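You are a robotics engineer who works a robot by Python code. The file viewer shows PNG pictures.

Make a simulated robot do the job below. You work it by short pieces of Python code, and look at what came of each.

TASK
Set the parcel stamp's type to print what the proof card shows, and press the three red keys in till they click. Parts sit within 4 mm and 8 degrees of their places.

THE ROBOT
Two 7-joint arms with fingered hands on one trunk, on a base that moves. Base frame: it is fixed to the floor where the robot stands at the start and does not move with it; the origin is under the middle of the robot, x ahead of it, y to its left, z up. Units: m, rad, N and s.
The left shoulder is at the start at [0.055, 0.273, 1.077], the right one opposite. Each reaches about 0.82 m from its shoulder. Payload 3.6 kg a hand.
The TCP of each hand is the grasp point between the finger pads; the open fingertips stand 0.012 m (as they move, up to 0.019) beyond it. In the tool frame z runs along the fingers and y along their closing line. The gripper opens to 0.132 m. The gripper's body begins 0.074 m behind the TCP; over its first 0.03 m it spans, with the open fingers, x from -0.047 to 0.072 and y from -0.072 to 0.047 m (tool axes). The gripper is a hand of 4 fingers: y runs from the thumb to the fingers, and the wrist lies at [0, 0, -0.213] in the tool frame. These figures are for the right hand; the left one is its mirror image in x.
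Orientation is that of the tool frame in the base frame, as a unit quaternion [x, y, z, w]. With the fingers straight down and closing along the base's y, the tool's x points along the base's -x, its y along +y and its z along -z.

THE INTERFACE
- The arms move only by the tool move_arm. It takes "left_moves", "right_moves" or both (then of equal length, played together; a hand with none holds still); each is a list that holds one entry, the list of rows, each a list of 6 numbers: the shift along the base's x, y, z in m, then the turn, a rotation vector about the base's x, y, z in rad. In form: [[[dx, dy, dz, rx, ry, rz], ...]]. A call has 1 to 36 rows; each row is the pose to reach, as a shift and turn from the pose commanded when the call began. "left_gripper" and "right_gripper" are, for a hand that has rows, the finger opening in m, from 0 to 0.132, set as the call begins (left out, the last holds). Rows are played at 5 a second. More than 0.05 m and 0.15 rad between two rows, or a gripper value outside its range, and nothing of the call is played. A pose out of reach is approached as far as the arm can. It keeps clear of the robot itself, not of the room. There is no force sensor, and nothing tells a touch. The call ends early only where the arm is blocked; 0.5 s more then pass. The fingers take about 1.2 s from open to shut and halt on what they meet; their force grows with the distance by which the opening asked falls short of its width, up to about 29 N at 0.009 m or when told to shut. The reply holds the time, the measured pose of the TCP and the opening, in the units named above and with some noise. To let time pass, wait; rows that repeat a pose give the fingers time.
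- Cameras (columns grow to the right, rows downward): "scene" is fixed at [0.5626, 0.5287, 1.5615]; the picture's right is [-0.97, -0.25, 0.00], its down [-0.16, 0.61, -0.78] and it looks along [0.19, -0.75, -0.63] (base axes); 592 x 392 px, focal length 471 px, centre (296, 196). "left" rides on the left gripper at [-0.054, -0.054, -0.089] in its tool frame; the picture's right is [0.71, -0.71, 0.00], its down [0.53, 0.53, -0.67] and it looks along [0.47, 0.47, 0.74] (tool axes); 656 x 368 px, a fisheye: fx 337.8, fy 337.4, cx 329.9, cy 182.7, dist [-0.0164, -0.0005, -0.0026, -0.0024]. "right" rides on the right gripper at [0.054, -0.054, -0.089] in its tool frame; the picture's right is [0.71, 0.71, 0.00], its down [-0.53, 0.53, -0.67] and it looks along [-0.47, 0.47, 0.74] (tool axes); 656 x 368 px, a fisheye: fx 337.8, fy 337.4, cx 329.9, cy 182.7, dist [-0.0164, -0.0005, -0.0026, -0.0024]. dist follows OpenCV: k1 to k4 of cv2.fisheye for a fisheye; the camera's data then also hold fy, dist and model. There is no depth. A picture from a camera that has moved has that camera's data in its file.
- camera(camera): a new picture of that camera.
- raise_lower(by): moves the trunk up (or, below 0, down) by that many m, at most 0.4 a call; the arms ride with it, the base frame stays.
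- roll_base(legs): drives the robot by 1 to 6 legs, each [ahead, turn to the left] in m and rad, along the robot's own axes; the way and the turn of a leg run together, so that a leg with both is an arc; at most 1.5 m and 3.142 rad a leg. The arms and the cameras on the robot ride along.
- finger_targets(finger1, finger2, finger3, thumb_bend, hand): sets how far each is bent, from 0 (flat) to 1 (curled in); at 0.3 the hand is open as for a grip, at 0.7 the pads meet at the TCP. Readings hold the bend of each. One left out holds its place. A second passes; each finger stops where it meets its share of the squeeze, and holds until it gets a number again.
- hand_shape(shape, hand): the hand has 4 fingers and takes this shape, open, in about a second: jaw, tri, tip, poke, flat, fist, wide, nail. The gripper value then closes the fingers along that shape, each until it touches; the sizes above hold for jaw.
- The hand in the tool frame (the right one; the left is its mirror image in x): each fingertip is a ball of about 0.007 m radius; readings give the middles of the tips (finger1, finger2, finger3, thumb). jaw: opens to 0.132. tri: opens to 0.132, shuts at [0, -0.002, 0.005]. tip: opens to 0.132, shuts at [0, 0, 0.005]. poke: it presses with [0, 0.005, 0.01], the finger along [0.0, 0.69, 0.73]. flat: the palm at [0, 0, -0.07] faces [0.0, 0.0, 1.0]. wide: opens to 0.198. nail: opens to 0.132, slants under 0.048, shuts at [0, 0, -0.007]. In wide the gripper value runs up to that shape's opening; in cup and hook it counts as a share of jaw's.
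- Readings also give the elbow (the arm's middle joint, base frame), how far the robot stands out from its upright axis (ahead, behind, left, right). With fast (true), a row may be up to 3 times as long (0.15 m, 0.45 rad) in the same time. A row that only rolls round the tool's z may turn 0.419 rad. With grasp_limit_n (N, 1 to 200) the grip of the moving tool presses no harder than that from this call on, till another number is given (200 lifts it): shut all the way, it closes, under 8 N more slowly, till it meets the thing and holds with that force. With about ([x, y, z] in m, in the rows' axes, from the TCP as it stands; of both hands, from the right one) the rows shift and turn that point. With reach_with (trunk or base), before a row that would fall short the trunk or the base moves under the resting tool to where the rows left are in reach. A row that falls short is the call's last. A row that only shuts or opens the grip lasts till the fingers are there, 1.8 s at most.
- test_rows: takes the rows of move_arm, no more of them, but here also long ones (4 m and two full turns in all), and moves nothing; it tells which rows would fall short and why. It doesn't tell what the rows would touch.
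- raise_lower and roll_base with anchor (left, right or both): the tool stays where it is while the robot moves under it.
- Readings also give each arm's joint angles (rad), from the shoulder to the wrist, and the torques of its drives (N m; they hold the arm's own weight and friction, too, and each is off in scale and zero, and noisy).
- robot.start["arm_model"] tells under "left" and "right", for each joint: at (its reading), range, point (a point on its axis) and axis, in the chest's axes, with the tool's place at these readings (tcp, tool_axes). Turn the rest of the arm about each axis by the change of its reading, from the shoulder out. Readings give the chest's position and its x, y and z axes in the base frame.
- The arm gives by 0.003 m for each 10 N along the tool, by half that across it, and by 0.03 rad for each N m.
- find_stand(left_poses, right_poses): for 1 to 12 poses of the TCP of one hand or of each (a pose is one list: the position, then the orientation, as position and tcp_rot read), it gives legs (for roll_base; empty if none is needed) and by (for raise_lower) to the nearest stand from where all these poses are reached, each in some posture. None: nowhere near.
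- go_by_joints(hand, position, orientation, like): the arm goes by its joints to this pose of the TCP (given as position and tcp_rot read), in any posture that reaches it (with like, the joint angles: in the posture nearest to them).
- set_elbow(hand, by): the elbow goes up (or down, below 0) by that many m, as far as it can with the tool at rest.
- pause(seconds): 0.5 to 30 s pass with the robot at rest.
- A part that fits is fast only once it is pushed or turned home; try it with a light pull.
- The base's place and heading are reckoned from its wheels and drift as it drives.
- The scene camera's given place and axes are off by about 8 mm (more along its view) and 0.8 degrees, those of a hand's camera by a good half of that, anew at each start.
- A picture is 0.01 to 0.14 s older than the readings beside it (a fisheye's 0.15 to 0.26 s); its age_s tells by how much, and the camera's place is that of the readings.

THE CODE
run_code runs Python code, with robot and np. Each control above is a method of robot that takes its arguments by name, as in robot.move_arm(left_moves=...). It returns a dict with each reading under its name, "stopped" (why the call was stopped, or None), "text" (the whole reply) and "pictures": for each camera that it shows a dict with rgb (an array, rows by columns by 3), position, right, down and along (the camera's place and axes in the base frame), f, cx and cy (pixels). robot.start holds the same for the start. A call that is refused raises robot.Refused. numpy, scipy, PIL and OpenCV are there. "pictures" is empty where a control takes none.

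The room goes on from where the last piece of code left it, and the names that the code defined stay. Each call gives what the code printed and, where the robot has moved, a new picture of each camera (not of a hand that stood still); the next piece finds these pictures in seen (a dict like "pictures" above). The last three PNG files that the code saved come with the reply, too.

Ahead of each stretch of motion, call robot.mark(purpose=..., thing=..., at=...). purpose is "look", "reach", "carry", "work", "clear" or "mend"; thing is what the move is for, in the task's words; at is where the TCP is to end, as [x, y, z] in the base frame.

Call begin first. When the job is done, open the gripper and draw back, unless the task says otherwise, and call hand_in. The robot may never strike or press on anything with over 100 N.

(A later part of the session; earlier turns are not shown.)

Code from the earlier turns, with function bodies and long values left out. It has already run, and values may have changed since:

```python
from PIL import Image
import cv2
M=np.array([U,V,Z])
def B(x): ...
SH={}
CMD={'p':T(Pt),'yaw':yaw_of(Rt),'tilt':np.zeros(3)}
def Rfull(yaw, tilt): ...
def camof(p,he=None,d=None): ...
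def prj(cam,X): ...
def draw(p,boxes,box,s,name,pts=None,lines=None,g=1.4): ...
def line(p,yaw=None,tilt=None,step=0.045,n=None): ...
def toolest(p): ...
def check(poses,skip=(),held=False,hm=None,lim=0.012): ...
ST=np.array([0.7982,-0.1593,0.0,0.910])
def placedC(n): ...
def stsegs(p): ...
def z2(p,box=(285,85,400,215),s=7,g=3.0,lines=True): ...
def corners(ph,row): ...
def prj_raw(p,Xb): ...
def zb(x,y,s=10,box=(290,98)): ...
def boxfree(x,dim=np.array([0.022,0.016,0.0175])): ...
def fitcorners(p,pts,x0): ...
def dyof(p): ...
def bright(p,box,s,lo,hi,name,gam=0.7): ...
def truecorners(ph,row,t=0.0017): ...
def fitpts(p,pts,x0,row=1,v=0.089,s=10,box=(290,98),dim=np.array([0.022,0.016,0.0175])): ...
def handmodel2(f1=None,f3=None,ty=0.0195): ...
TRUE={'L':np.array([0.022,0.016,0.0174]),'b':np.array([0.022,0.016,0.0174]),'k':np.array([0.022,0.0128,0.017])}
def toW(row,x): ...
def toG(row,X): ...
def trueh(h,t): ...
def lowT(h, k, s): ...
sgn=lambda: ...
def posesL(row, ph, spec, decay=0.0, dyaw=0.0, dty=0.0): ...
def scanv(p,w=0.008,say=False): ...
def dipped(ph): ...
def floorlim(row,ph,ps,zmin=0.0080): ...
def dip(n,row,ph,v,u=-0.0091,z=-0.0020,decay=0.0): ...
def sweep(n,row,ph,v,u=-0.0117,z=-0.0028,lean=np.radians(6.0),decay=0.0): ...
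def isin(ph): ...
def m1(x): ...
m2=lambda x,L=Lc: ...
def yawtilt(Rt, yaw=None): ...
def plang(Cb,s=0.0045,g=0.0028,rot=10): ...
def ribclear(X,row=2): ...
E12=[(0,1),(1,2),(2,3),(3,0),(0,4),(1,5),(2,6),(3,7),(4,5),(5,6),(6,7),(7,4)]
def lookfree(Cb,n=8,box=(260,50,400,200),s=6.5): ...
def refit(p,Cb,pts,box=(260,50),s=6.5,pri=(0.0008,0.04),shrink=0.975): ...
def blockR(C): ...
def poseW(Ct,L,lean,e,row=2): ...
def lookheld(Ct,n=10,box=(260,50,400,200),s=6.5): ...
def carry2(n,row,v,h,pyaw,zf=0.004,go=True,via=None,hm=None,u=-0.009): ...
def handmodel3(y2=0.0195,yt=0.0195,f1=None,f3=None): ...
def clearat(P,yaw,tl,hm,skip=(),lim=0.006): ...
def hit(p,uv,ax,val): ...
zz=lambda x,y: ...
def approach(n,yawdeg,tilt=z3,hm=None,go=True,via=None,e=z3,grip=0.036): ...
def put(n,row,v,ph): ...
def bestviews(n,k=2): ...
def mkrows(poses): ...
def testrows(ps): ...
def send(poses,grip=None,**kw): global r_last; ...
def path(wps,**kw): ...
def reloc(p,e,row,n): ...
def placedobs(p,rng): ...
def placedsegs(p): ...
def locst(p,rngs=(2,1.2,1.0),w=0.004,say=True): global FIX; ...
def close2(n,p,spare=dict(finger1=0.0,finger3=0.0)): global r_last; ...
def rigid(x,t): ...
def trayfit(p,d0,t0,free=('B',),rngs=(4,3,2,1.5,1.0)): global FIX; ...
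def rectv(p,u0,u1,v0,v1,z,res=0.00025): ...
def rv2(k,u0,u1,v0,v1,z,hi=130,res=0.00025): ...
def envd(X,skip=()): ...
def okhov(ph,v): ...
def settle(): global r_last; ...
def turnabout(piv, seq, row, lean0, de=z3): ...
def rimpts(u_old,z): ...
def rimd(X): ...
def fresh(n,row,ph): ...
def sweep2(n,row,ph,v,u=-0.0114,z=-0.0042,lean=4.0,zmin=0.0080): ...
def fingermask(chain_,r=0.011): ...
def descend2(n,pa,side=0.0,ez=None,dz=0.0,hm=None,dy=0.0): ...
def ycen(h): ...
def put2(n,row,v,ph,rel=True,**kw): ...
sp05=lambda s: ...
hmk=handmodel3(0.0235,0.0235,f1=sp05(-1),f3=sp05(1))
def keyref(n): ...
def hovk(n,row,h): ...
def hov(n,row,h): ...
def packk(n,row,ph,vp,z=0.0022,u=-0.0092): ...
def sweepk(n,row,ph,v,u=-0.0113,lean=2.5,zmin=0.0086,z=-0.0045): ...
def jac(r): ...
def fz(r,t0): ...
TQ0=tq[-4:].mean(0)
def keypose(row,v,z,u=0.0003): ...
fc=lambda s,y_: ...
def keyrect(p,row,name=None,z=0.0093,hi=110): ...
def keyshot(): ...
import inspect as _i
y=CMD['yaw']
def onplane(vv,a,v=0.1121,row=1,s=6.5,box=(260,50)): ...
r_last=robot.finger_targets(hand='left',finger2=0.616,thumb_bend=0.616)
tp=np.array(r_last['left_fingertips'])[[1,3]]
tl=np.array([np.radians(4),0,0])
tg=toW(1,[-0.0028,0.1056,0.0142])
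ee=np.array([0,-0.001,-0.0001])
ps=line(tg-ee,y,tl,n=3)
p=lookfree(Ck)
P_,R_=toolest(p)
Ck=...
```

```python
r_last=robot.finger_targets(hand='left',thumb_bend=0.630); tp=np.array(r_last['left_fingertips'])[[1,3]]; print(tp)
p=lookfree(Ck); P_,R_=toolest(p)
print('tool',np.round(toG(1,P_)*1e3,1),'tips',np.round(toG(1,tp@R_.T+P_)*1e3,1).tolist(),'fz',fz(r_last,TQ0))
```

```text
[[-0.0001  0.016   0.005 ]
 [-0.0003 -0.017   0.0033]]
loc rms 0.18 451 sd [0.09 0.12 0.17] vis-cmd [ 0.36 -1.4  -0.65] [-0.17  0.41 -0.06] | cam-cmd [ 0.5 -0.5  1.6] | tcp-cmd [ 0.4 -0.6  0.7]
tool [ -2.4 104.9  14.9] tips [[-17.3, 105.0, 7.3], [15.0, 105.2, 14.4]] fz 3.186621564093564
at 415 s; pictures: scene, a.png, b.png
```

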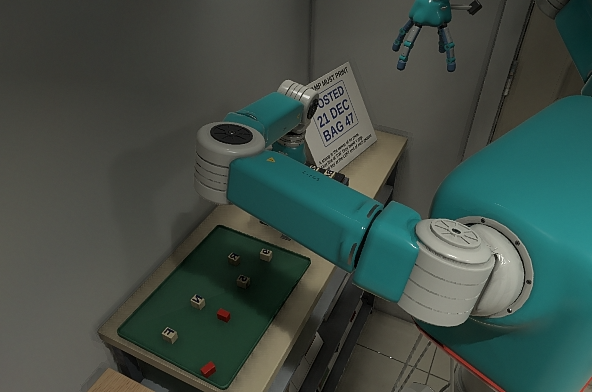

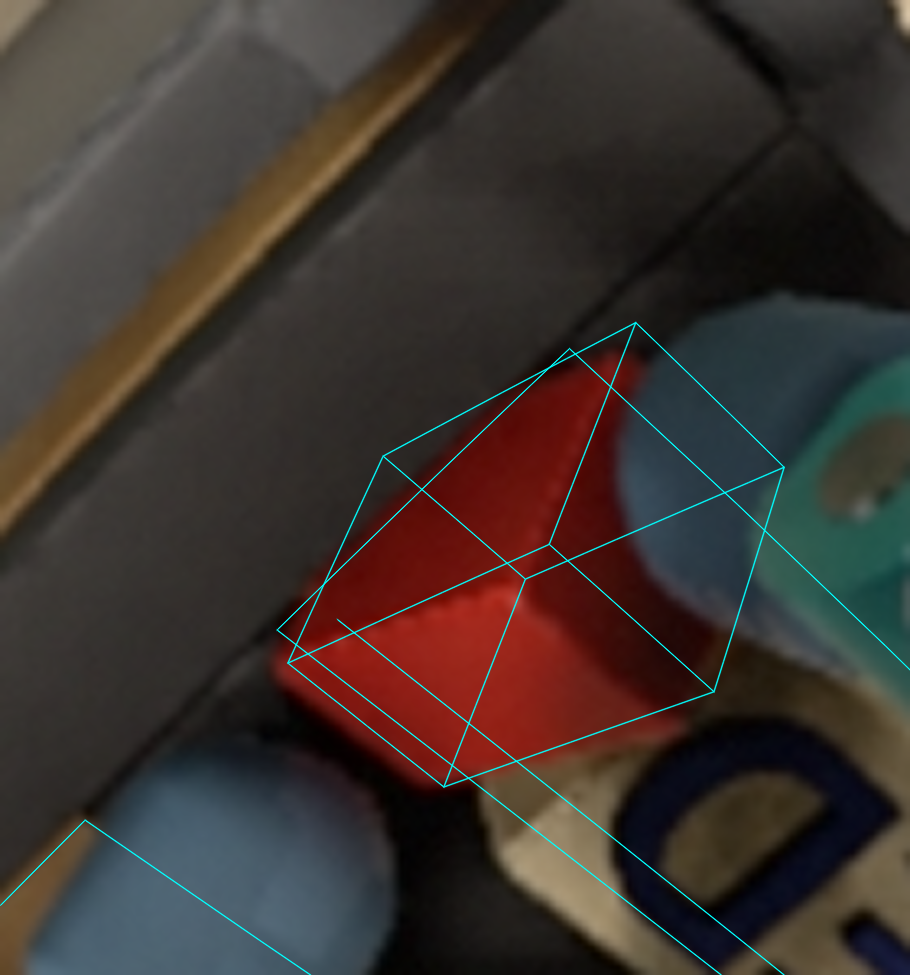

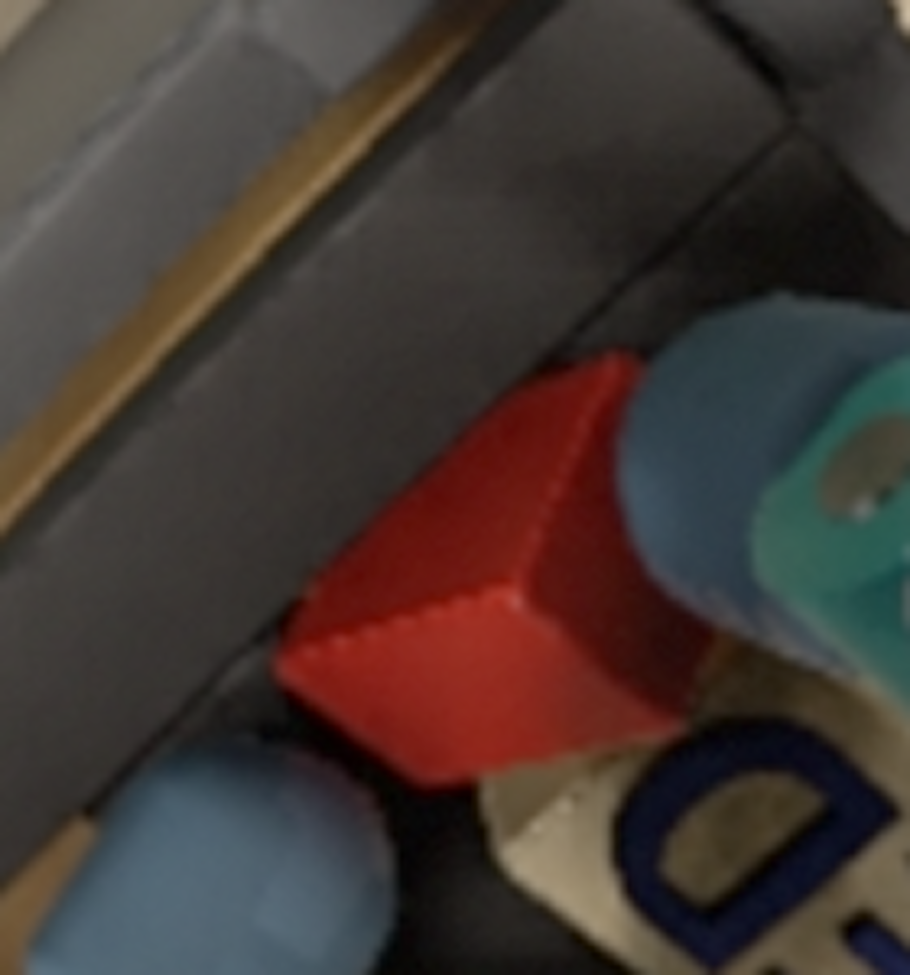

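```python
for a in [(273,662),(515,588),(618,350)]: print(a,onplane(p,a),onplane(p,a,0.1116))
Ck=fitpts(p,{0:(427,790),1:(272,662),2:(515,588),3:(688,724),6:(618,348)},[0,0,-0.005,0,-0.55,0],row=1,v=0.1057,s=6.5,box=(260,50),dim=np.array([0.0213,0.0122,0.016]))
draw(p,[],(260,50,400,200),6.5,'a.png',None,[(Ck[a],Ck[b]) for a,b in E12]+stsegs(p),g=2.2)
print(r_last['text']); print(TRUE)
```

```text
(273, 662) [-12.1   3. ] [-12.5   1.8]
(515, 588) [ 3.9 16.9] [ 3.6 15.9]
(618, 350) [14.   4.8] [13.8  3.7]
[ 5.96  0.04 -2.67] [ -0.0783 -39.7822   0.1943] [ 0.09 -0.62 -0.02  0.98  0.32 -0.29 -0.73  0.29  0.35 -0.35]
[[-12.4  99.6   2.8]
 [-12.5 111.8   2.8]
 [  3.9 111.9  16.4]
 [  3.9  99.7  16.5]
 [ -2.2  99.6  -9.5]
 [ -2.3 111.8  -9.5]
 [ 14.1 111.9   4.1]
 [ 14.2  99.7   4.2]]
tool [ -2.36 104.92  14.87]
tips [[-17.3 105.    7.3]
 [ 15.  105.2  14.4]]
t: 415.2
left_position: [0.8001, -0.2693, 0.9284]
left_tcp_rot: [-0.63, 0.771, -0.068, 0.054]
left_finger_gap: 0.0839
left_shape: fingers
left_bend: [0.04, 0.64, 0.0, 0.62]
left_fingertips: [[-0.0961, -0.0003, -0.0097], [-0.0001, 0.016, 0.005], [0.0988, -0.0002, -0.011], [-0.0003, -0.017, 0.0033]]
left_joint angles: [1.587, 0.653, -1.459, 1.511, -1.646, 1.401, 1.587]
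left_joint torques: [15.46, 4.67, 5.25, -0.47, -0.19, -0.13, -0.19]
left_elbow: [0.7884, 0.0231, 1.1838]
right_position: [0.5441, -0.5099, 1.156]
right_tcp_rot: [0.292, 0.956, 0.0, -0.001]
right_finger_gap: 0.1319
right_shape: jaw
right_bend: [0.3, 0.3, 0.3, 0.3]
right_fingertips: [[0.0718, -0.0002, 0.0051], [0.0, 0.0717, 0.0058], [-0.0726, -0.0003, 0.0047], [0.0008, -0.0732, 0.0043]]
right_joint angles: [1.838, 1.094, -1.225, 1.646, 1.981, -1.815, -0.557]
right_joint torques: [14.6, 2.44, 3.8, -2.87, 0.15, -0.22, 0.07]
right_elbow: [0.2801, -0.5941, 1.2898]
trunk travel left (down, up): [-0.421, 0.254]
robot x, y, heading: [0.3005, -0.0724, -0.596]
stands out: [0.574, 0.257, 0.419, 0.514]
chest position: [0.3066, -0.0756, 1.143]
chest axes: [[0.828, -0.5598, -0.0312], [0.5601, 0.8284, 0.0001], [0.0258, -0.0175, 0.9995]]
{'L': array([0.022 , 0.016 , 0.0174]), 'b': array([0.022 , 0.016 , 0.0174]), 'k': array([0.022 , 0.0128, 0.017 ])}
at 415 s; pictures: a.png
```

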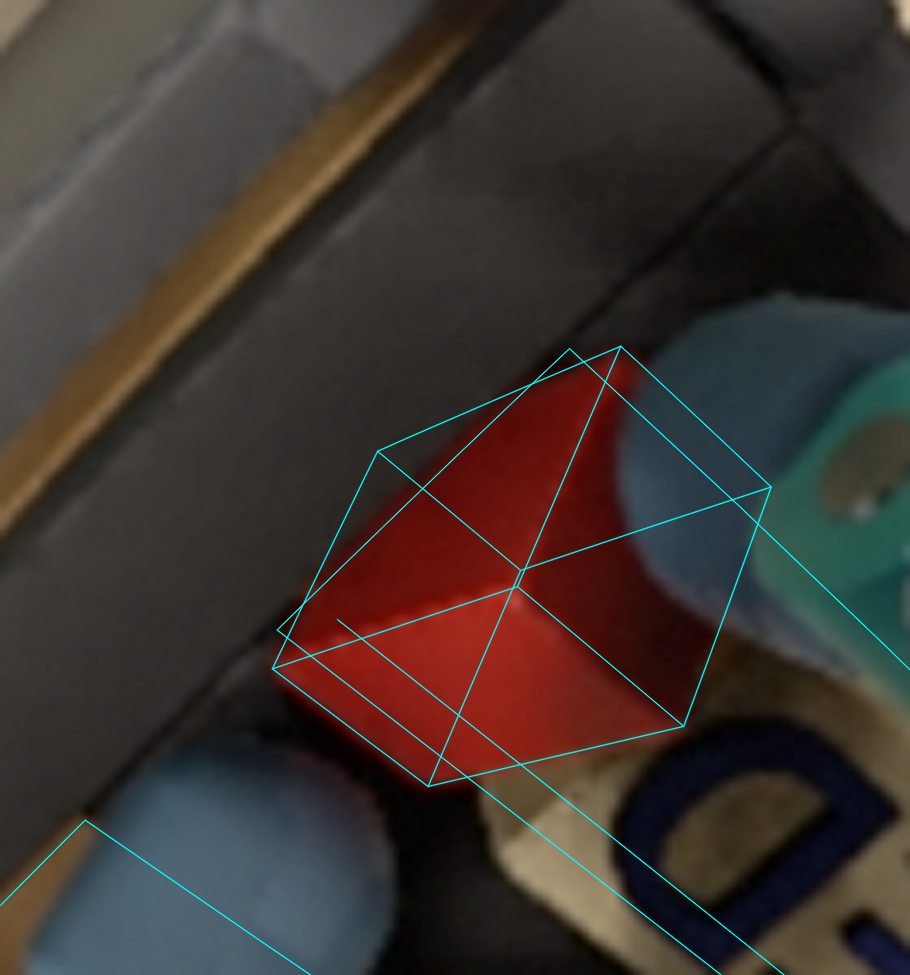

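```python
cands=[]
for nme,q in SH.items():
    try:
        if nme[0] in 'V' and 'placed' in q:
            P__,R__=toolest(q); cands.append((nme,len(q['placed']),np.round(toG(1,P__)*1e3).tolist(),round(float(np.degrees(q['cmd']['yaw'])))))
    except Exception as ex: pass
print(cands)
def rectif(q,z=-0.0079,res=0.00012,hi=110,ur=(0.02,-0.10),vr=(0.125,0.06)):
    cam=camof(q); U,V=np.meshgrid(np.arange(ur[0],ur[1],-res),np.arange(vr[0],vr[1],-res),indexing='ij')
    o=toW(1,[0,0.105,0]); c_,s_=np.cos(ST[2]),np.sin(ST[2]); X=np.stack([o[0]+c_*U-s_*(V-0.105),o[1]+s_*U+c_*(V-0.105),np.full_like(U,ST[3]+z)],-1)
    uv=prj(cam,X.reshape(-1,3)).reshape(U.shape+(2,)).astype(np.float32); im=cv2.remap(q['avg'],uv[...,0],uv[...,1],cv2.INTER_CUBIC); return (255*np.clip(im/hi,0,1)**0.7).astype(np.uint8).copy()
```

```text
[('V7', 2, [2.0, 17.0, 50.0], 180), ('V14', 3, [1.0, 40.0, 45.0], 180), ('V24', 4, [2.0, 57.0, 46.0], 180), ('V32', 5, [1.0, 75.0, 48.0], 1), ('V52', 5, [-4.0, 86.0, 13.0], -1), ('V53', 5, [-5.0, 90.0, 15.0], -1), ('V54', 5, [-7.0, 91.0, 17.0], -1), ('V67', 6, [-3.0, 93.0, 50.0], 0), ('V75', 7, [-43.0, 12.0, 49.0], 180), ('V82', 8, [-41.0, 27.0, 48.0], 181), ('V95', 9, [-35.0, 64.0, 53.0], 90), ('V105', 10, [-43.0, 61.0, 51.0], 180), ('V112', 11, [-44.0, 76.0, 52.0], 180), ('V120', 12, [-44.0, 94.0, 51.0], 0), ('V131', 13, [-81.0, 14.0, 50.0], 180), ('V138', 14, [-79.0, 26.0, 49.0], 180), ('V146', 14, [-83.0, 43.0, 51.0], 180), ('V152', 15, [-82.0, 44.0, 46.0], 180), ('V162', 16, [-83.0, 61.0, 47.0], 178), ('V170', 17, [-81.0, 75.0, 52.0], 182), ('V181', 18, [-82.0, 93.0, 46.0], 180), ('V191', 19, [0.0, 103.0, 30.0], 180), ('V194', 19, [1.0, 106.0, 27.0], 180)]
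at 415 s; pictures: none, as the robot has not moved
```

```python
ims=[]
for nme in ['V67','V120','V181','V95']:
    im=rectif(SH[nme]); cv2.putText(im,nme,(5,20),0,0.6,(255,255,0),1)
    for row in (1,2,3):
        for u_ in (-0.01155,0.01155):
            yy=int((0.02-(u_-(row-1)*0.04))/0.00012); cv2.line(im,(0,yy),(25,yy),(0,255,255),1); cv2.line(im,(im.shape[1]-25,yy),(im.shape[1],yy),(0,255,255),1)
    xx=int((0.125-0.1121)/0.00012); cv2.line(im,(xx,0),(xx,25),(0,255,255),1); cv2.line(im,(xx,975),(xx,1000),(0,255,255),1)
    ims.append(im)
Image.fromarray(np.hstack(ims)).save('a.png')
```

```text
at 415 s; pictures: none, as the robot has not moved
```

View a.png

```text
The path a.png is not an absolute path, it should start with `/`. Maybe you meant /a.png?
```

```python
import os; print(os.getcwd())
big=np.hstack(ims); print(big.shape); Image.fromarray(cv2.resize(big,None,fx=0.85,fy=0.85,interpolation=cv2.INTER_AREA)).save('b.png')
```

```text
/workdir/runs/start0
(1000, 2168, 3)
at 415 s; pictures: b.png
```

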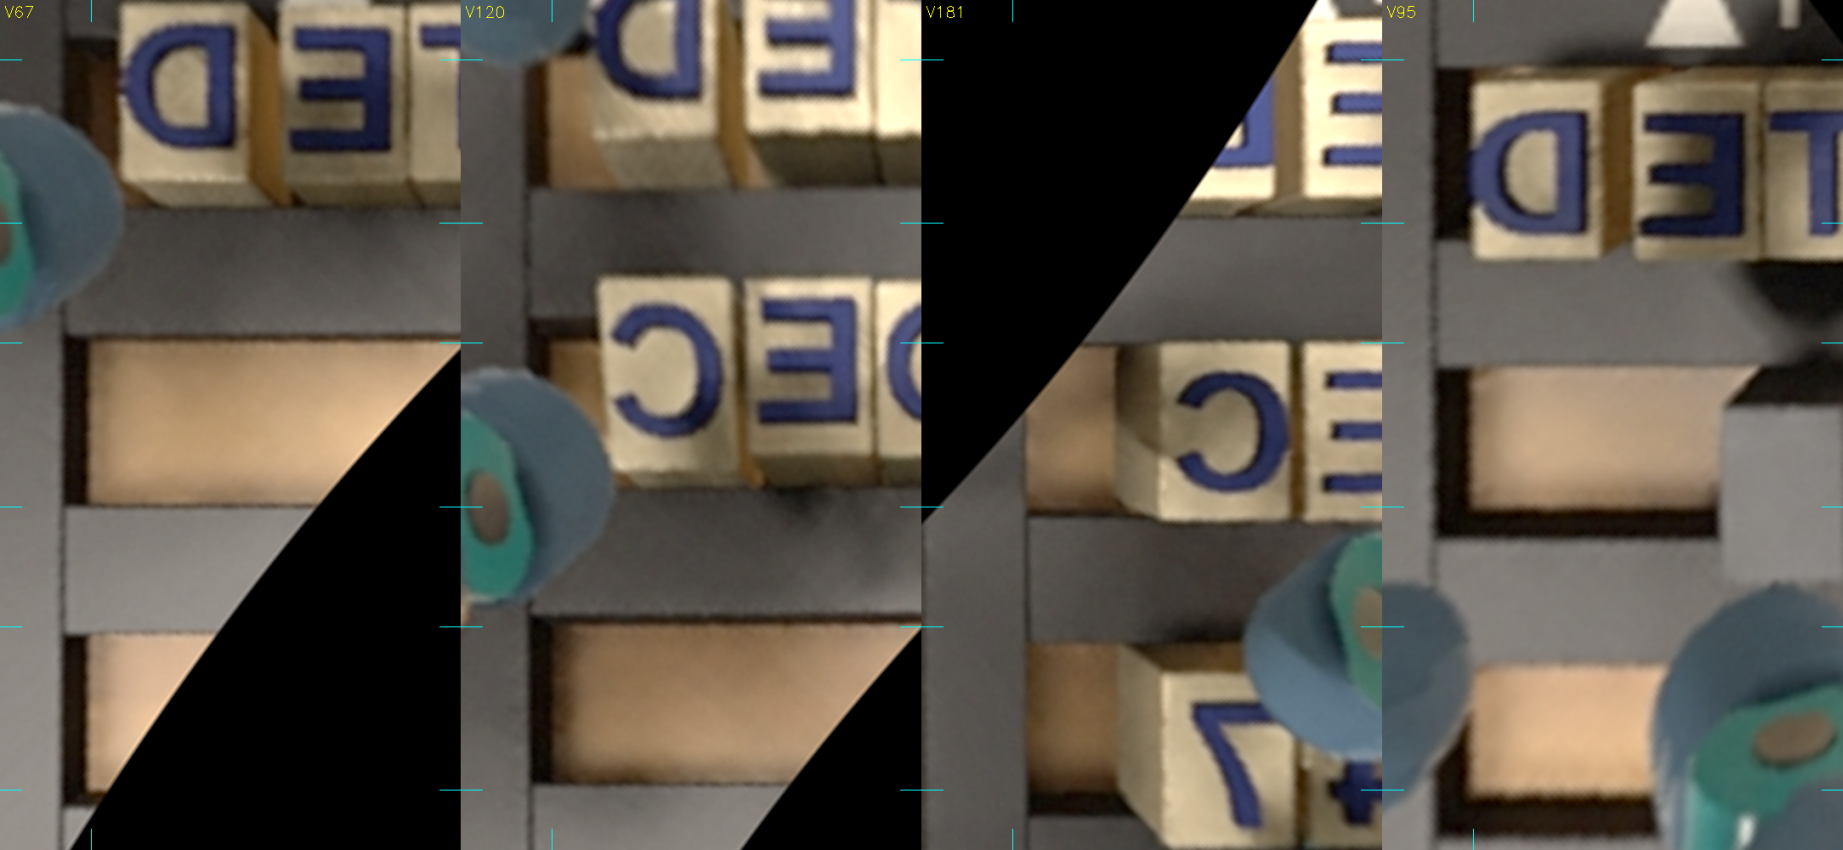

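```python
ee=np.array([0.0,-0.0012,-0.0006]); tl=np.array([np.radians(-2),0,0])
sp=[([-0.0024,0.1055,0.0165],9),([-0.0020,0.1056,0.0165],6),([-0.0010,0.1057,0.0155],2),([0.0,0.1057,0.0141],-1),([0.0002,0.1057,0.0135],-2),([0.0002,0.1057,0.0135],-2)]
ps=[(toW(1,a)-ee,y,np.array([np.radians(b),0,0])) for a,b in sp]
tp=np.array([[0,0.0244,0.0053],[0,-0.0235,0.0046]])
for P1,y1,t1 in ps: print(np.round(toG(1,tp@(M@Rfull(y1,t1)).T+P1+ee)*1e3,1).tolist())
check(ps,hm=hmk,lim=0.004)
robot.mark(purpose='mend',thing='red key',at=[float(x) for x in B(ps[-1][0])])
send(ps,grip=0.034); settle()
def state(C=None):
    global P_,R_,tp
    q=lookfree(Ck if C is None else C); P_,R_=toolest(q); tp=np.array(r_last['left_fingertips'])[[1,3]]
    print('fingers',tp[:,1:].tolist(),'tool',np.round(toG(1,P_)*1e3,1),'tips',np.round(toG(1,tp@R_.T+P_)*1e3,1).tolist(),'fz',round(fz(r_last,TQ0),1)); return q
p=state()
```

```text
[[-25.7, 105.5, 7.4], [21.5, 105.5, 15.6]]
[[-25.7, 105.6, 8.7], [21.9, 105.6, 14.4]]
[[-25.2, 105.7, 9.4], [22.6, 105.7, 11.7]]
[[-24.5, 105.7, 9.2], [23.4, 105.7, 9.1]]
[[-24.4, 105.7, 9.1], [23.5, 105.7, 8.1]]
[[-24.4, 105.7, 9.1], [23.5, 105.7, 8.1]]
rows 6 near: {'stamp': ('f2', 0, 0.9), '@C': ('f2', 0, 0.8)}
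t 416.6 n 6 at [ 0.8403 -0.1071  0.9251] err mm [ 0.6  0.5 -1.2] deg [-0.21  0.1  -0.16] gap 0.0358 
loc rms 0.19 442 sd [0.12 0.12 0.15] vis-cmd [-0.14 -1.23 -1.36] [-0.2   0.36 -0.08] | cam-cmd [ 0.8 -1.1  0.6] | tcp-cmd [ 0.7  0.4 -1.4]
fingers [[0.0241, 0.0052], [-0.0232, 0.0051]] tool [  0.1 105.7  12.7] tips [[-24.2, 105.9, 8.5], [23.0, 106.1, 6.7]] fz -0.5
at 417 s; pictures: scene, left, a.png, b.png
```

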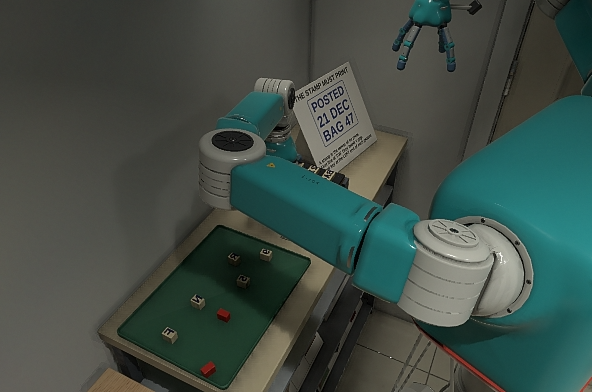

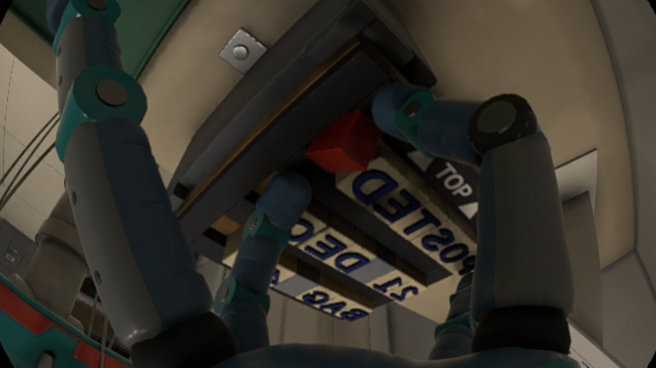

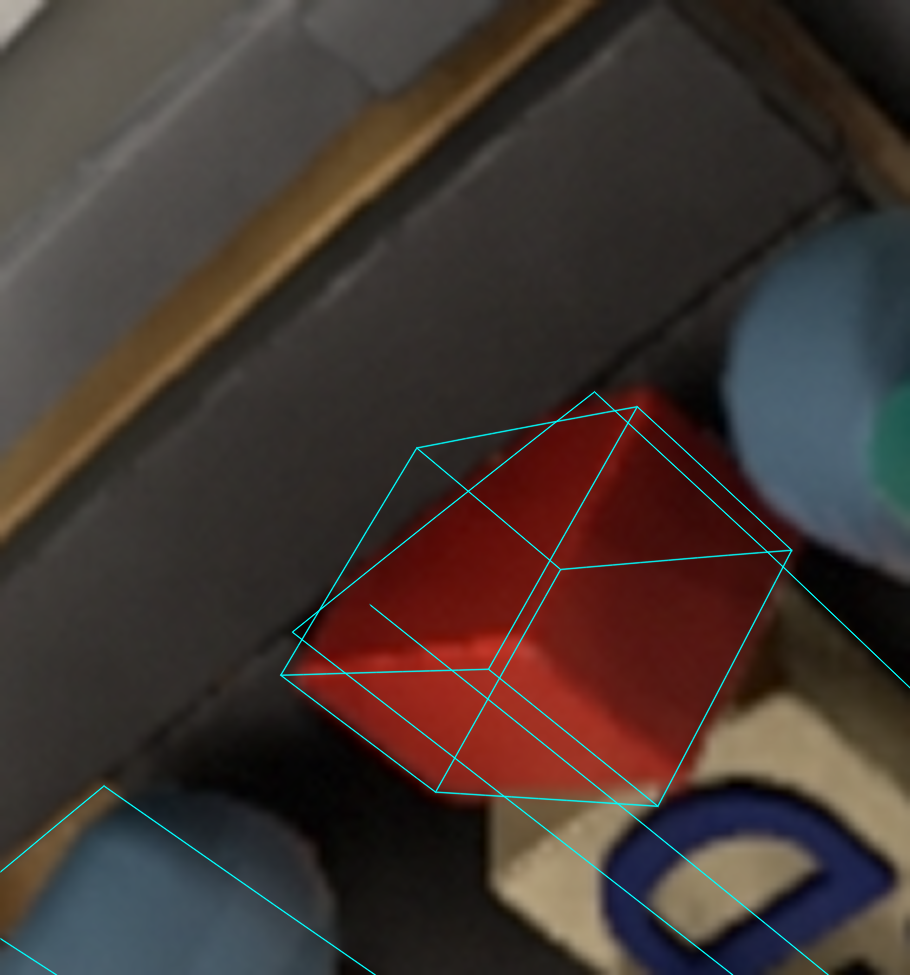

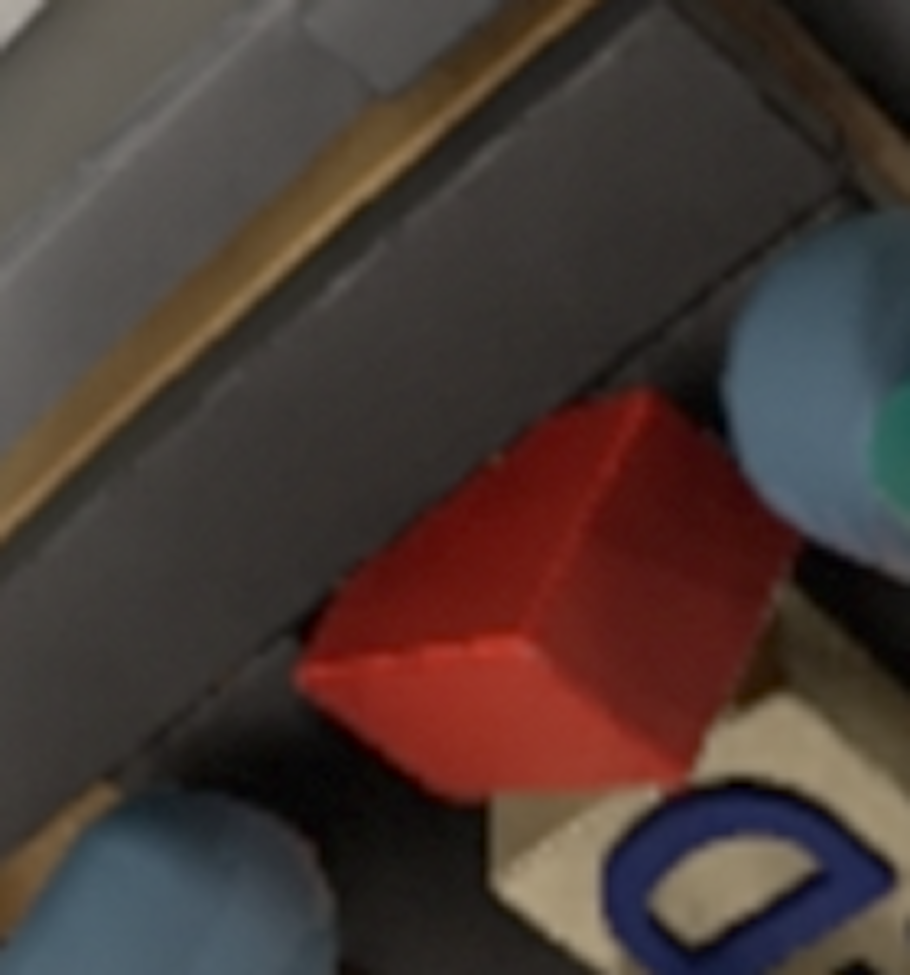

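```python
Ck=fitpts(p,{0:(447,803),1:(293,676),2:(525,637),3:(686,791),6:(649,381),7:(807,537)},[0,0,-0.005,0,-0.55,0],row=1,v=0.1057,s=6.5,box=(260,50),dim=np.array([0.0213,0.0122,0.016]))
c=CMD['p'].copy()
sp=[(-0.002,0.0007),(-0.0042,0.0008),(-0.006,0.0007),(-0.0072,0.0006),(-0.0072,0.0006)]
send([(c+[a,0,b],y,tl) for a,b in sp]); settle()
p=state()
```

```text
[ 6.52 -0.2  -2.62] [ -1.6972 -34.6952   0.1085] [-0.19 -0.12 -0.33  0.49 -0.84  0.31  0.23 -1.    1.03  0.73  0.11 -0.4 ]
[[-11.4  99.7   4.6]
 [-11.3 111.9   4.3]
 [  6.2 112.2  16.4]
 [  6.1 100.   16.8]
 [ -2.3  99.3  -8.5]
 [ -2.2 111.5  -8.9]
 [ 15.3 111.8   3.3]
 [ 15.3  99.6   3.6]]
tool [  0.06 105.67  12.74]
tips [[-24.2 105.9   8.5]
 [ 23.  106.1   6.7]]
t 418.3 n 5 at [ 0.8321 -0.1084  0.9264] err mm [-0.4 -0.8 -0.5] deg [-0.11 -0.14 -0.08] gap 0.0357 
loc rms 0.19 450 sd [0.11 0.11 0.15] vis-cmd [-0.38 -1.66 -1.06] [-0.26  0.36  0.03] | cam-cmd [-0.4 -1.7  0.6] | tcp-cmd [-0.5 -0.9 -0.6]
fingers [[0.0241, 0.0052], [-0.0232, 0.0051]] tool [ -7.4 105.2  13.6] tips [[-31.7, 105.4, 9.4], [15.6, 105.7, 7.6]] fz -0.0
at 419 s; pictures: scene, left, a.png, b.png
```

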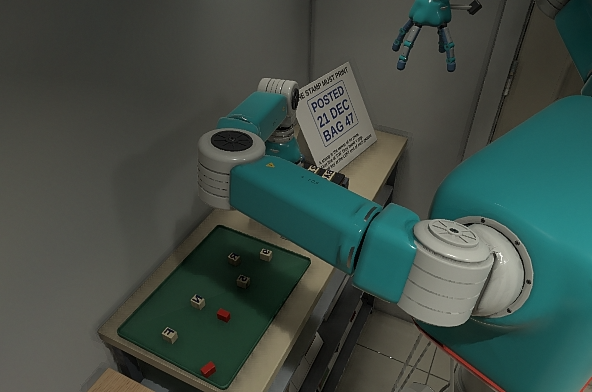

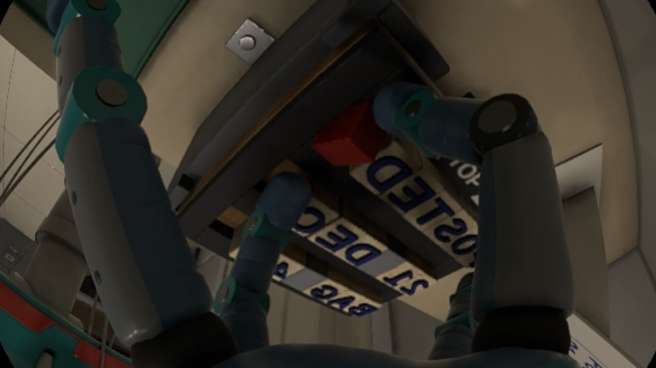

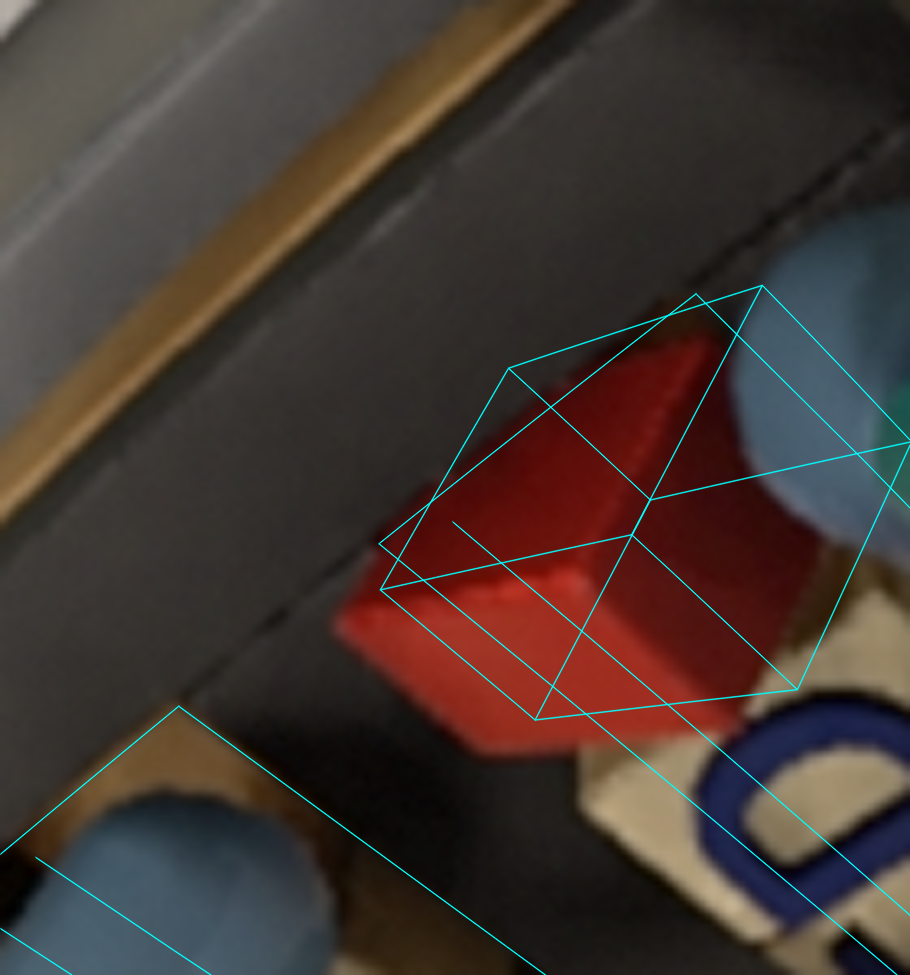

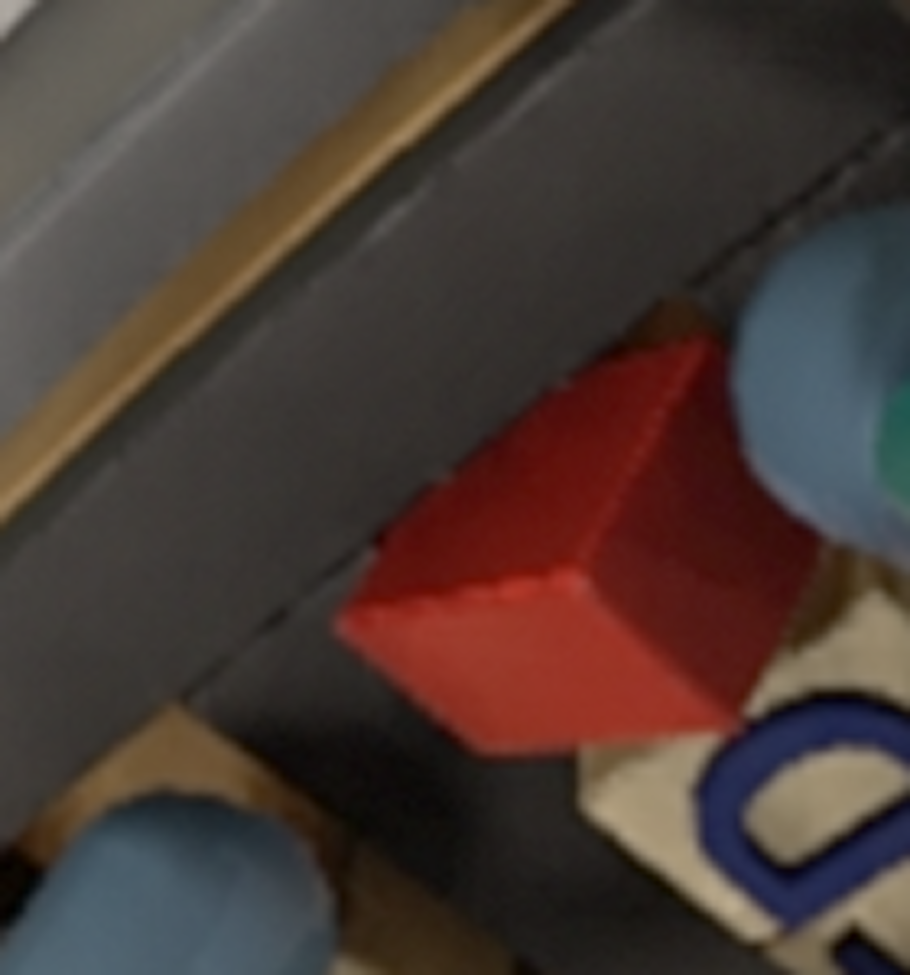

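```python
Ck=fitpts(p,{0:(485,758),1:(331,622),2:(578,566),3:(741,722),6:(708,333)},[0,0,-0.005,0,-0.55,0],row=1,v=0.1057,s=6.5,box=(260,50),dim=np.array([0.0213,0.0122,0.016]))
for a in [(331,622),(578,566),(708,333)]: print(a,onplane(p,a),onplane(p,a,0.1116))
```

```text
[ 1.93 -1.28 -4.06] [ -3.5189 -32.7094  -0.8345] [-0.34 -0.18  0.41  0.51  0.11  0.08 -0.41  0.02  0.23 -0.43]
[[-15.8  99.2   3.9]
 [-15.5 111.4   3.3]
 [  2.4 111.5  14.8]
 [  2.1  99.4  15.5]
 [ -7.2  98.3  -9.5]
 [ -6.9 110.5 -10.1]
 [ 11.1 110.6   1.4]
 [ 10.7  98.4   2. ]]
tool [ -7.38 105.22  13.64]
tips [[-31.7 105.4   9.4]
 [ 15.6 105.7   7.6]]
(331, 622) [-15.   4.] [-15.6   3. ]
(578, 566) [ 2.9 15.7] [ 2.4 14.8]
(708, 333) [12.   4.7] [11.6  3.7]
at 419 s; pictures: none, as the robot has not moved
```

```python
ee=np.array([-0.0002,-0.0012,-0.0008]); tl=np.array([np.radians(6),0,0])
sp=[([-0.0055,0.1056,0.0139],-2),([-0.0032,0.1060,0.0146],0),([-0.0024,0.1063,0.0158],3.5),([-0.0022,0.1064,0.0164],6),([-0.0022,0.1064,0.0164],6)]
ps=[(toW(1,a)-ee,y,np.array([np.radians(b),0,0])) for a,b in sp]
for P1,y1,t1 in ps: print(np.round(toG(1,tp@(M@Rfull(y1,t1)).T+P1+ee)*1e3,1).tolist())
check(ps,hm=hmk,lim=0.004)
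send(ps); settle(); p=state()
```

```text
[[-29.8, 105.8, 9.5], [17.5, 106.1, 8.0]]
[[-27.3, 106.2, 9.4], [20.0, 106.5, 9.5]]
[[-26.1, 106.5, 9.1], [21.1, 106.8, 12.1]]
[[-25.6, 106.6, 8.7], [21.4, 106.9, 13.8]]
[[-25.6, 106.6, 8.7], [21.4, 106.9, 13.8]]
rows 5 near: {'stamp': ('th', 0, 2.3), '@Db': ('th', 0, 3.7), '@C': ('f2', 0, 0.9)}
t 419.9 n 5 at [ 0.8375 -0.1078  0.9303] err mm [-0.  -0.9  0.9] deg [-0.06  0.13 -0.1 ] gap 0.0349 
loc rms 0.19 448 sd [0.1  0.12 0.16] vis-cmd [-0.49 -1.16 -0.37] [-0.23  0.6  -0.07] | cam-cmd [ 0.2 -1.2  1.5] | tcp-cmd [ 0.1 -0.7  0.8]
fingers [[0.0241, 0.0052], [-0.0232, 0.0051]] tool [ -2.5 106.4  16.8] tips [[-26.0, 106.6, 9.4], [21.1, 106.9, 13.9]] fz 1.0
at 420 s; pictures: scene, left, a.png, b.png
```

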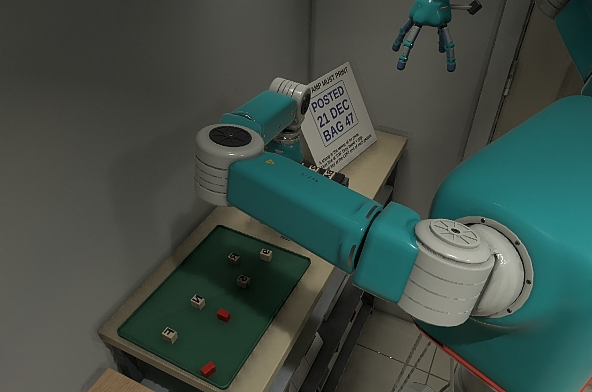

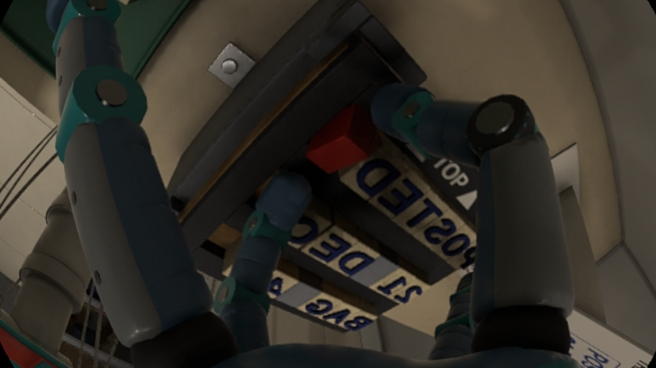

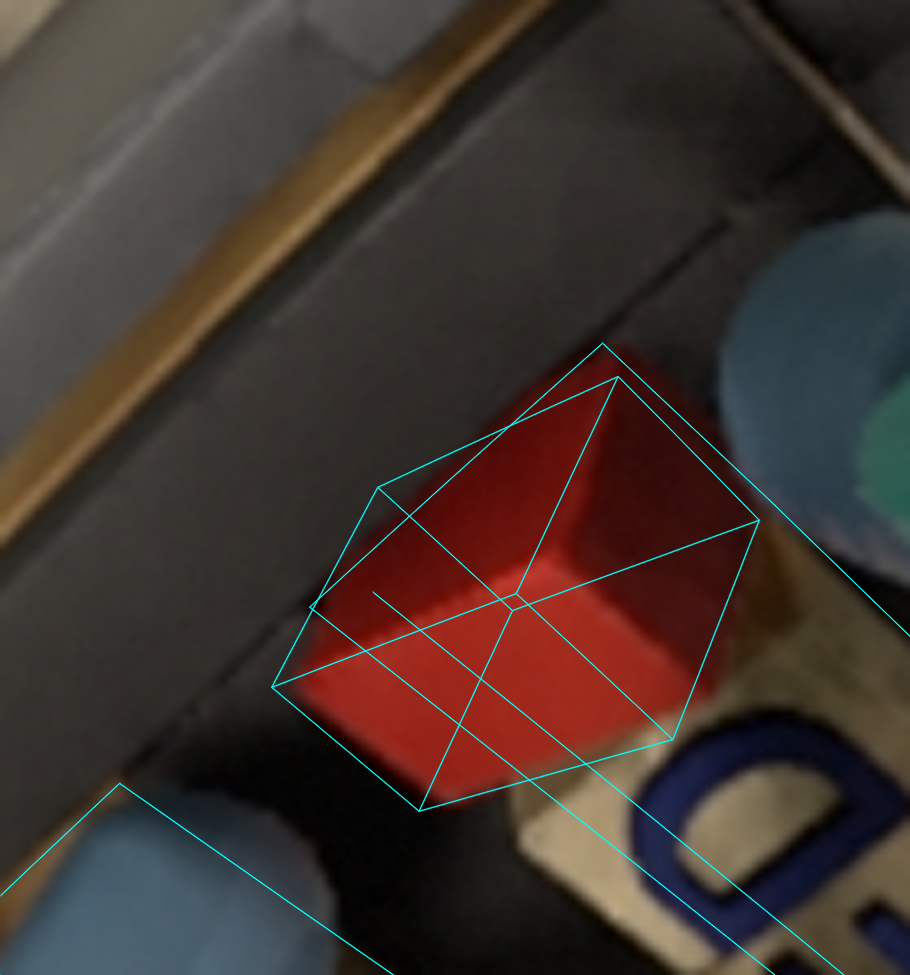

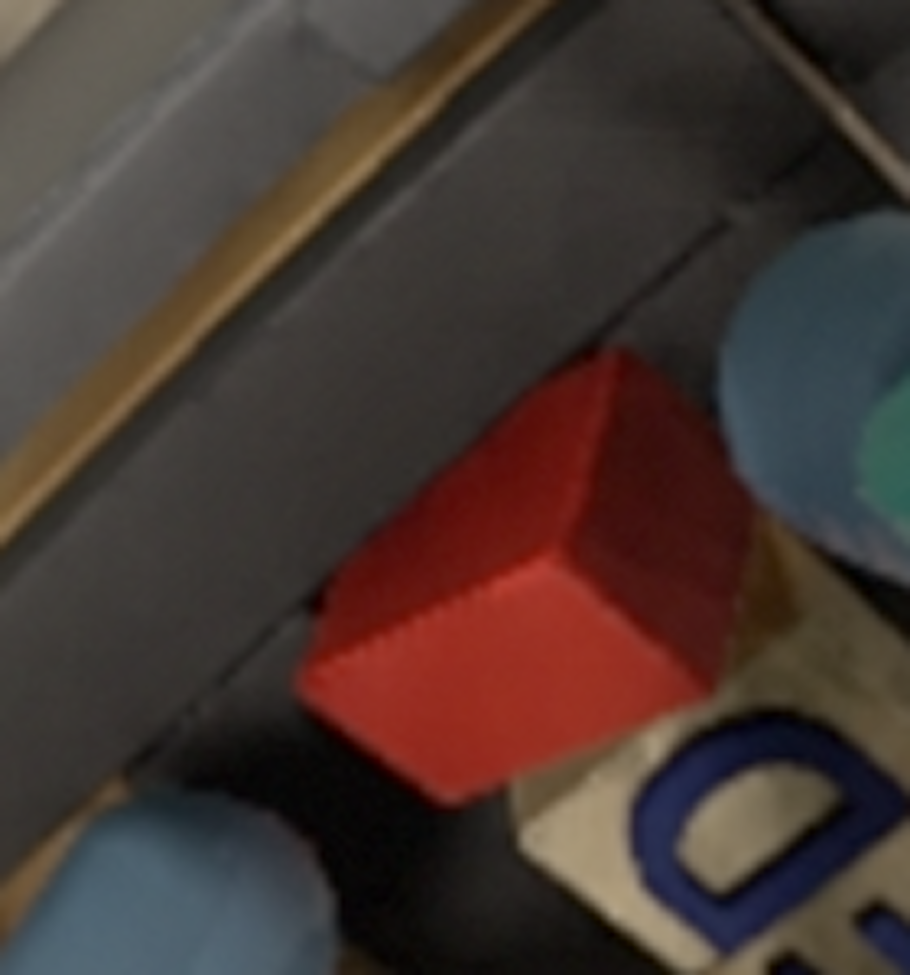

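```python
Ck=fitpts(p,{0:(452,808),1:(294,686),2:(553,546),3:(716,692),6:(618,345)},[0,0,-0.005,0,-0.45,0],row=1,v=0.1057,s=6.5,box=(260,50),dim=np.array([0.0213,0.0122,0.016]))
for a in [(294,686),(553,546),(618,345)]: print(a,onplane(p,a),onplane(p,a,0.1116))
nm,C_,Rr_=hmk; print([ (a,np.round(b*1e3,1).tolist(),round(c_*1e3,1)) for a,b,c_ in zip(nm,C_,Rr_) if a in('f2','th')][:30])
print(np.round(toG(2,placedC('C'))*1e3,1))
```

```text
[ 2.55 -1.14 -4.98] [ -2.4997 -25.6049   1.1499] [-0.37 -0.    0.25  0.41 -0.06  0.27 -0.26 -0.43  0.44 -0.24]
[[-13.9  98.7   5.1]
 [-14.  110.9   4.6]
 [  5.2 111.6  13.7]
 [  5.3  99.4  14.3]
 [ -7.   98.1  -9.3]
 [ -7.1 110.3  -9.9]
 [ 12.1 111.   -0.7]
 [ 12.2  98.8  -0.1]]
tool [ -2.49 106.44  16.83]
tips [[-26.  106.6   9.4]
 [ 21.1 106.9  13.9]]
(294, 686) [-13.    6.6] [-13.5   5.5]
(553, 546) [ 5.5 14.7] [ 5.2 13.7]
(618, 345) [12.4  1.8] [12.2  0.7]
[('f2', [0.0, 40.0, -82.0], np.float64(8.0)), ('f2', [0.0, 41.9, -69.8], np.float64(8.0)), ('f2', [0.0, 43.8, -57.5], np.float64(8.0)), ('f2', [0.0, 45.7, -45.2], np.float64(8.0)), ('f2', [0.0, 47.6, -33.0], np.float64(8.0)), ('f2', [0.0, 47.6, -33.0], np.float64(8.0)), ('f2', [0.0, 43.0, -26.8], np.float64(8.0)), ('f2', [0.0, 38.4, -20.5], np.float64(8.0)), ('f2', [0.0, 33.7, -14.2], np.float64(8.0)), ('f2', [0.0, 29.1, -8.0], np.float64(8.0)), ('f2', [0.0, 29.1, -8.0], np.float64(8.0)), ('f2', [0.0, 27.7, -5.1], np.float64(8.0)), ('f2', [0.0, 26.3, -2.3], np.float64(8.0)), ('f2', [0.0, 24.9, 0.6], np.float64(8.0)), ('f2', [0.0, 23.5, 3.5], np.float64(8.0)), ('th', [0.0, -40.0, -82.0], np.float64(8.0)), ('th', [0.0, -41.9, -69.8], np.float64(8.0)), ('th', [0.0, -43.8, -57.5], np.float64(8.0)), ('th', [0.0, -45.7, -45.2], np.float64(8.0)), ('th', [0.0, -47.6, -33.0], np.float64(8.0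)), ('th', [0.0, -47.6, -33.0], np.float64(8.0)), ('th', [0.0, -43.0, -26.8], np.float64(8.0)), ('th', [0.0, -38.4, -20.5], np.float64(8.0)), ('th', [0.0, -33.7, -14.2], np.float64(8.0)), ('th', [0.0, -29.1, -8.0], np.float64(8.0)), ('th', [0.0, -29.1, -8.0], np.float64(8.0)), ('th', [0.0, -27.7, -5.1], np.float64(8.0)), ('th', [0.0, -26.3, -2.3], np.float64(8.0)), ('th', [0.0, -24.9, 0.6], np.float64(8.0)), ('th', [0.0, -23.5, 3.5], np.float64(8.0))]
[[ 10.8  98.3  -7.9]
 [-10.8  98.3  -7.9]
 [-10.8  82.5  -7.9]
 [ 10.8  82.5  -7.9]
 [ 10.8  98.3   9.4]
 [-10.8  98.3   9.4]
 [-10.8  82.5   9.4]
 [ 10.8  82.5   9.4]]
at 420 s; pictures: none, as the robot has not moved
```

```python
c=CMD['p'].copy(); tl=np.array([np.radians(6.5),0,0])
send([(c+[0,0,-0.001],y,tl),(c+[0,0,-0.002],y,tl),(c+[0,0,-0.0023],y,tl),(c+[0,0,-0.0023],y,tl)],grip=0.028); settle()
Ck=Ck+np.array([0.0005,0.001,0.0015]); p=state()
```

```text
t 421.7 n 4 at [ 0.838  -0.1085  0.9272] err mm [ 0.5 -1.6  0.1] deg [-0.15 -0.2  -0.03] gap 0.0248 
loc rms 0.19 438 sd [0.1  0.13 0.17] vis-cmd [-0.71 -1.25 -0.95] [-0.42  0.24 -0.03] | cam-cmd [-0.2 -0.4 -0.5] | tcp-cmd [-1.2 -1.  -0.5]
fingers [[0.0181, 0.004], [-0.018, 0.0061]] tool [ -2.7 106.3  14. ] tips [[-20.3, 106.1, 8.0], [15.8, 106.6, 9.9]] fz 1.6
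at 422 s; pictures: scene, left, a.png, b.png
```

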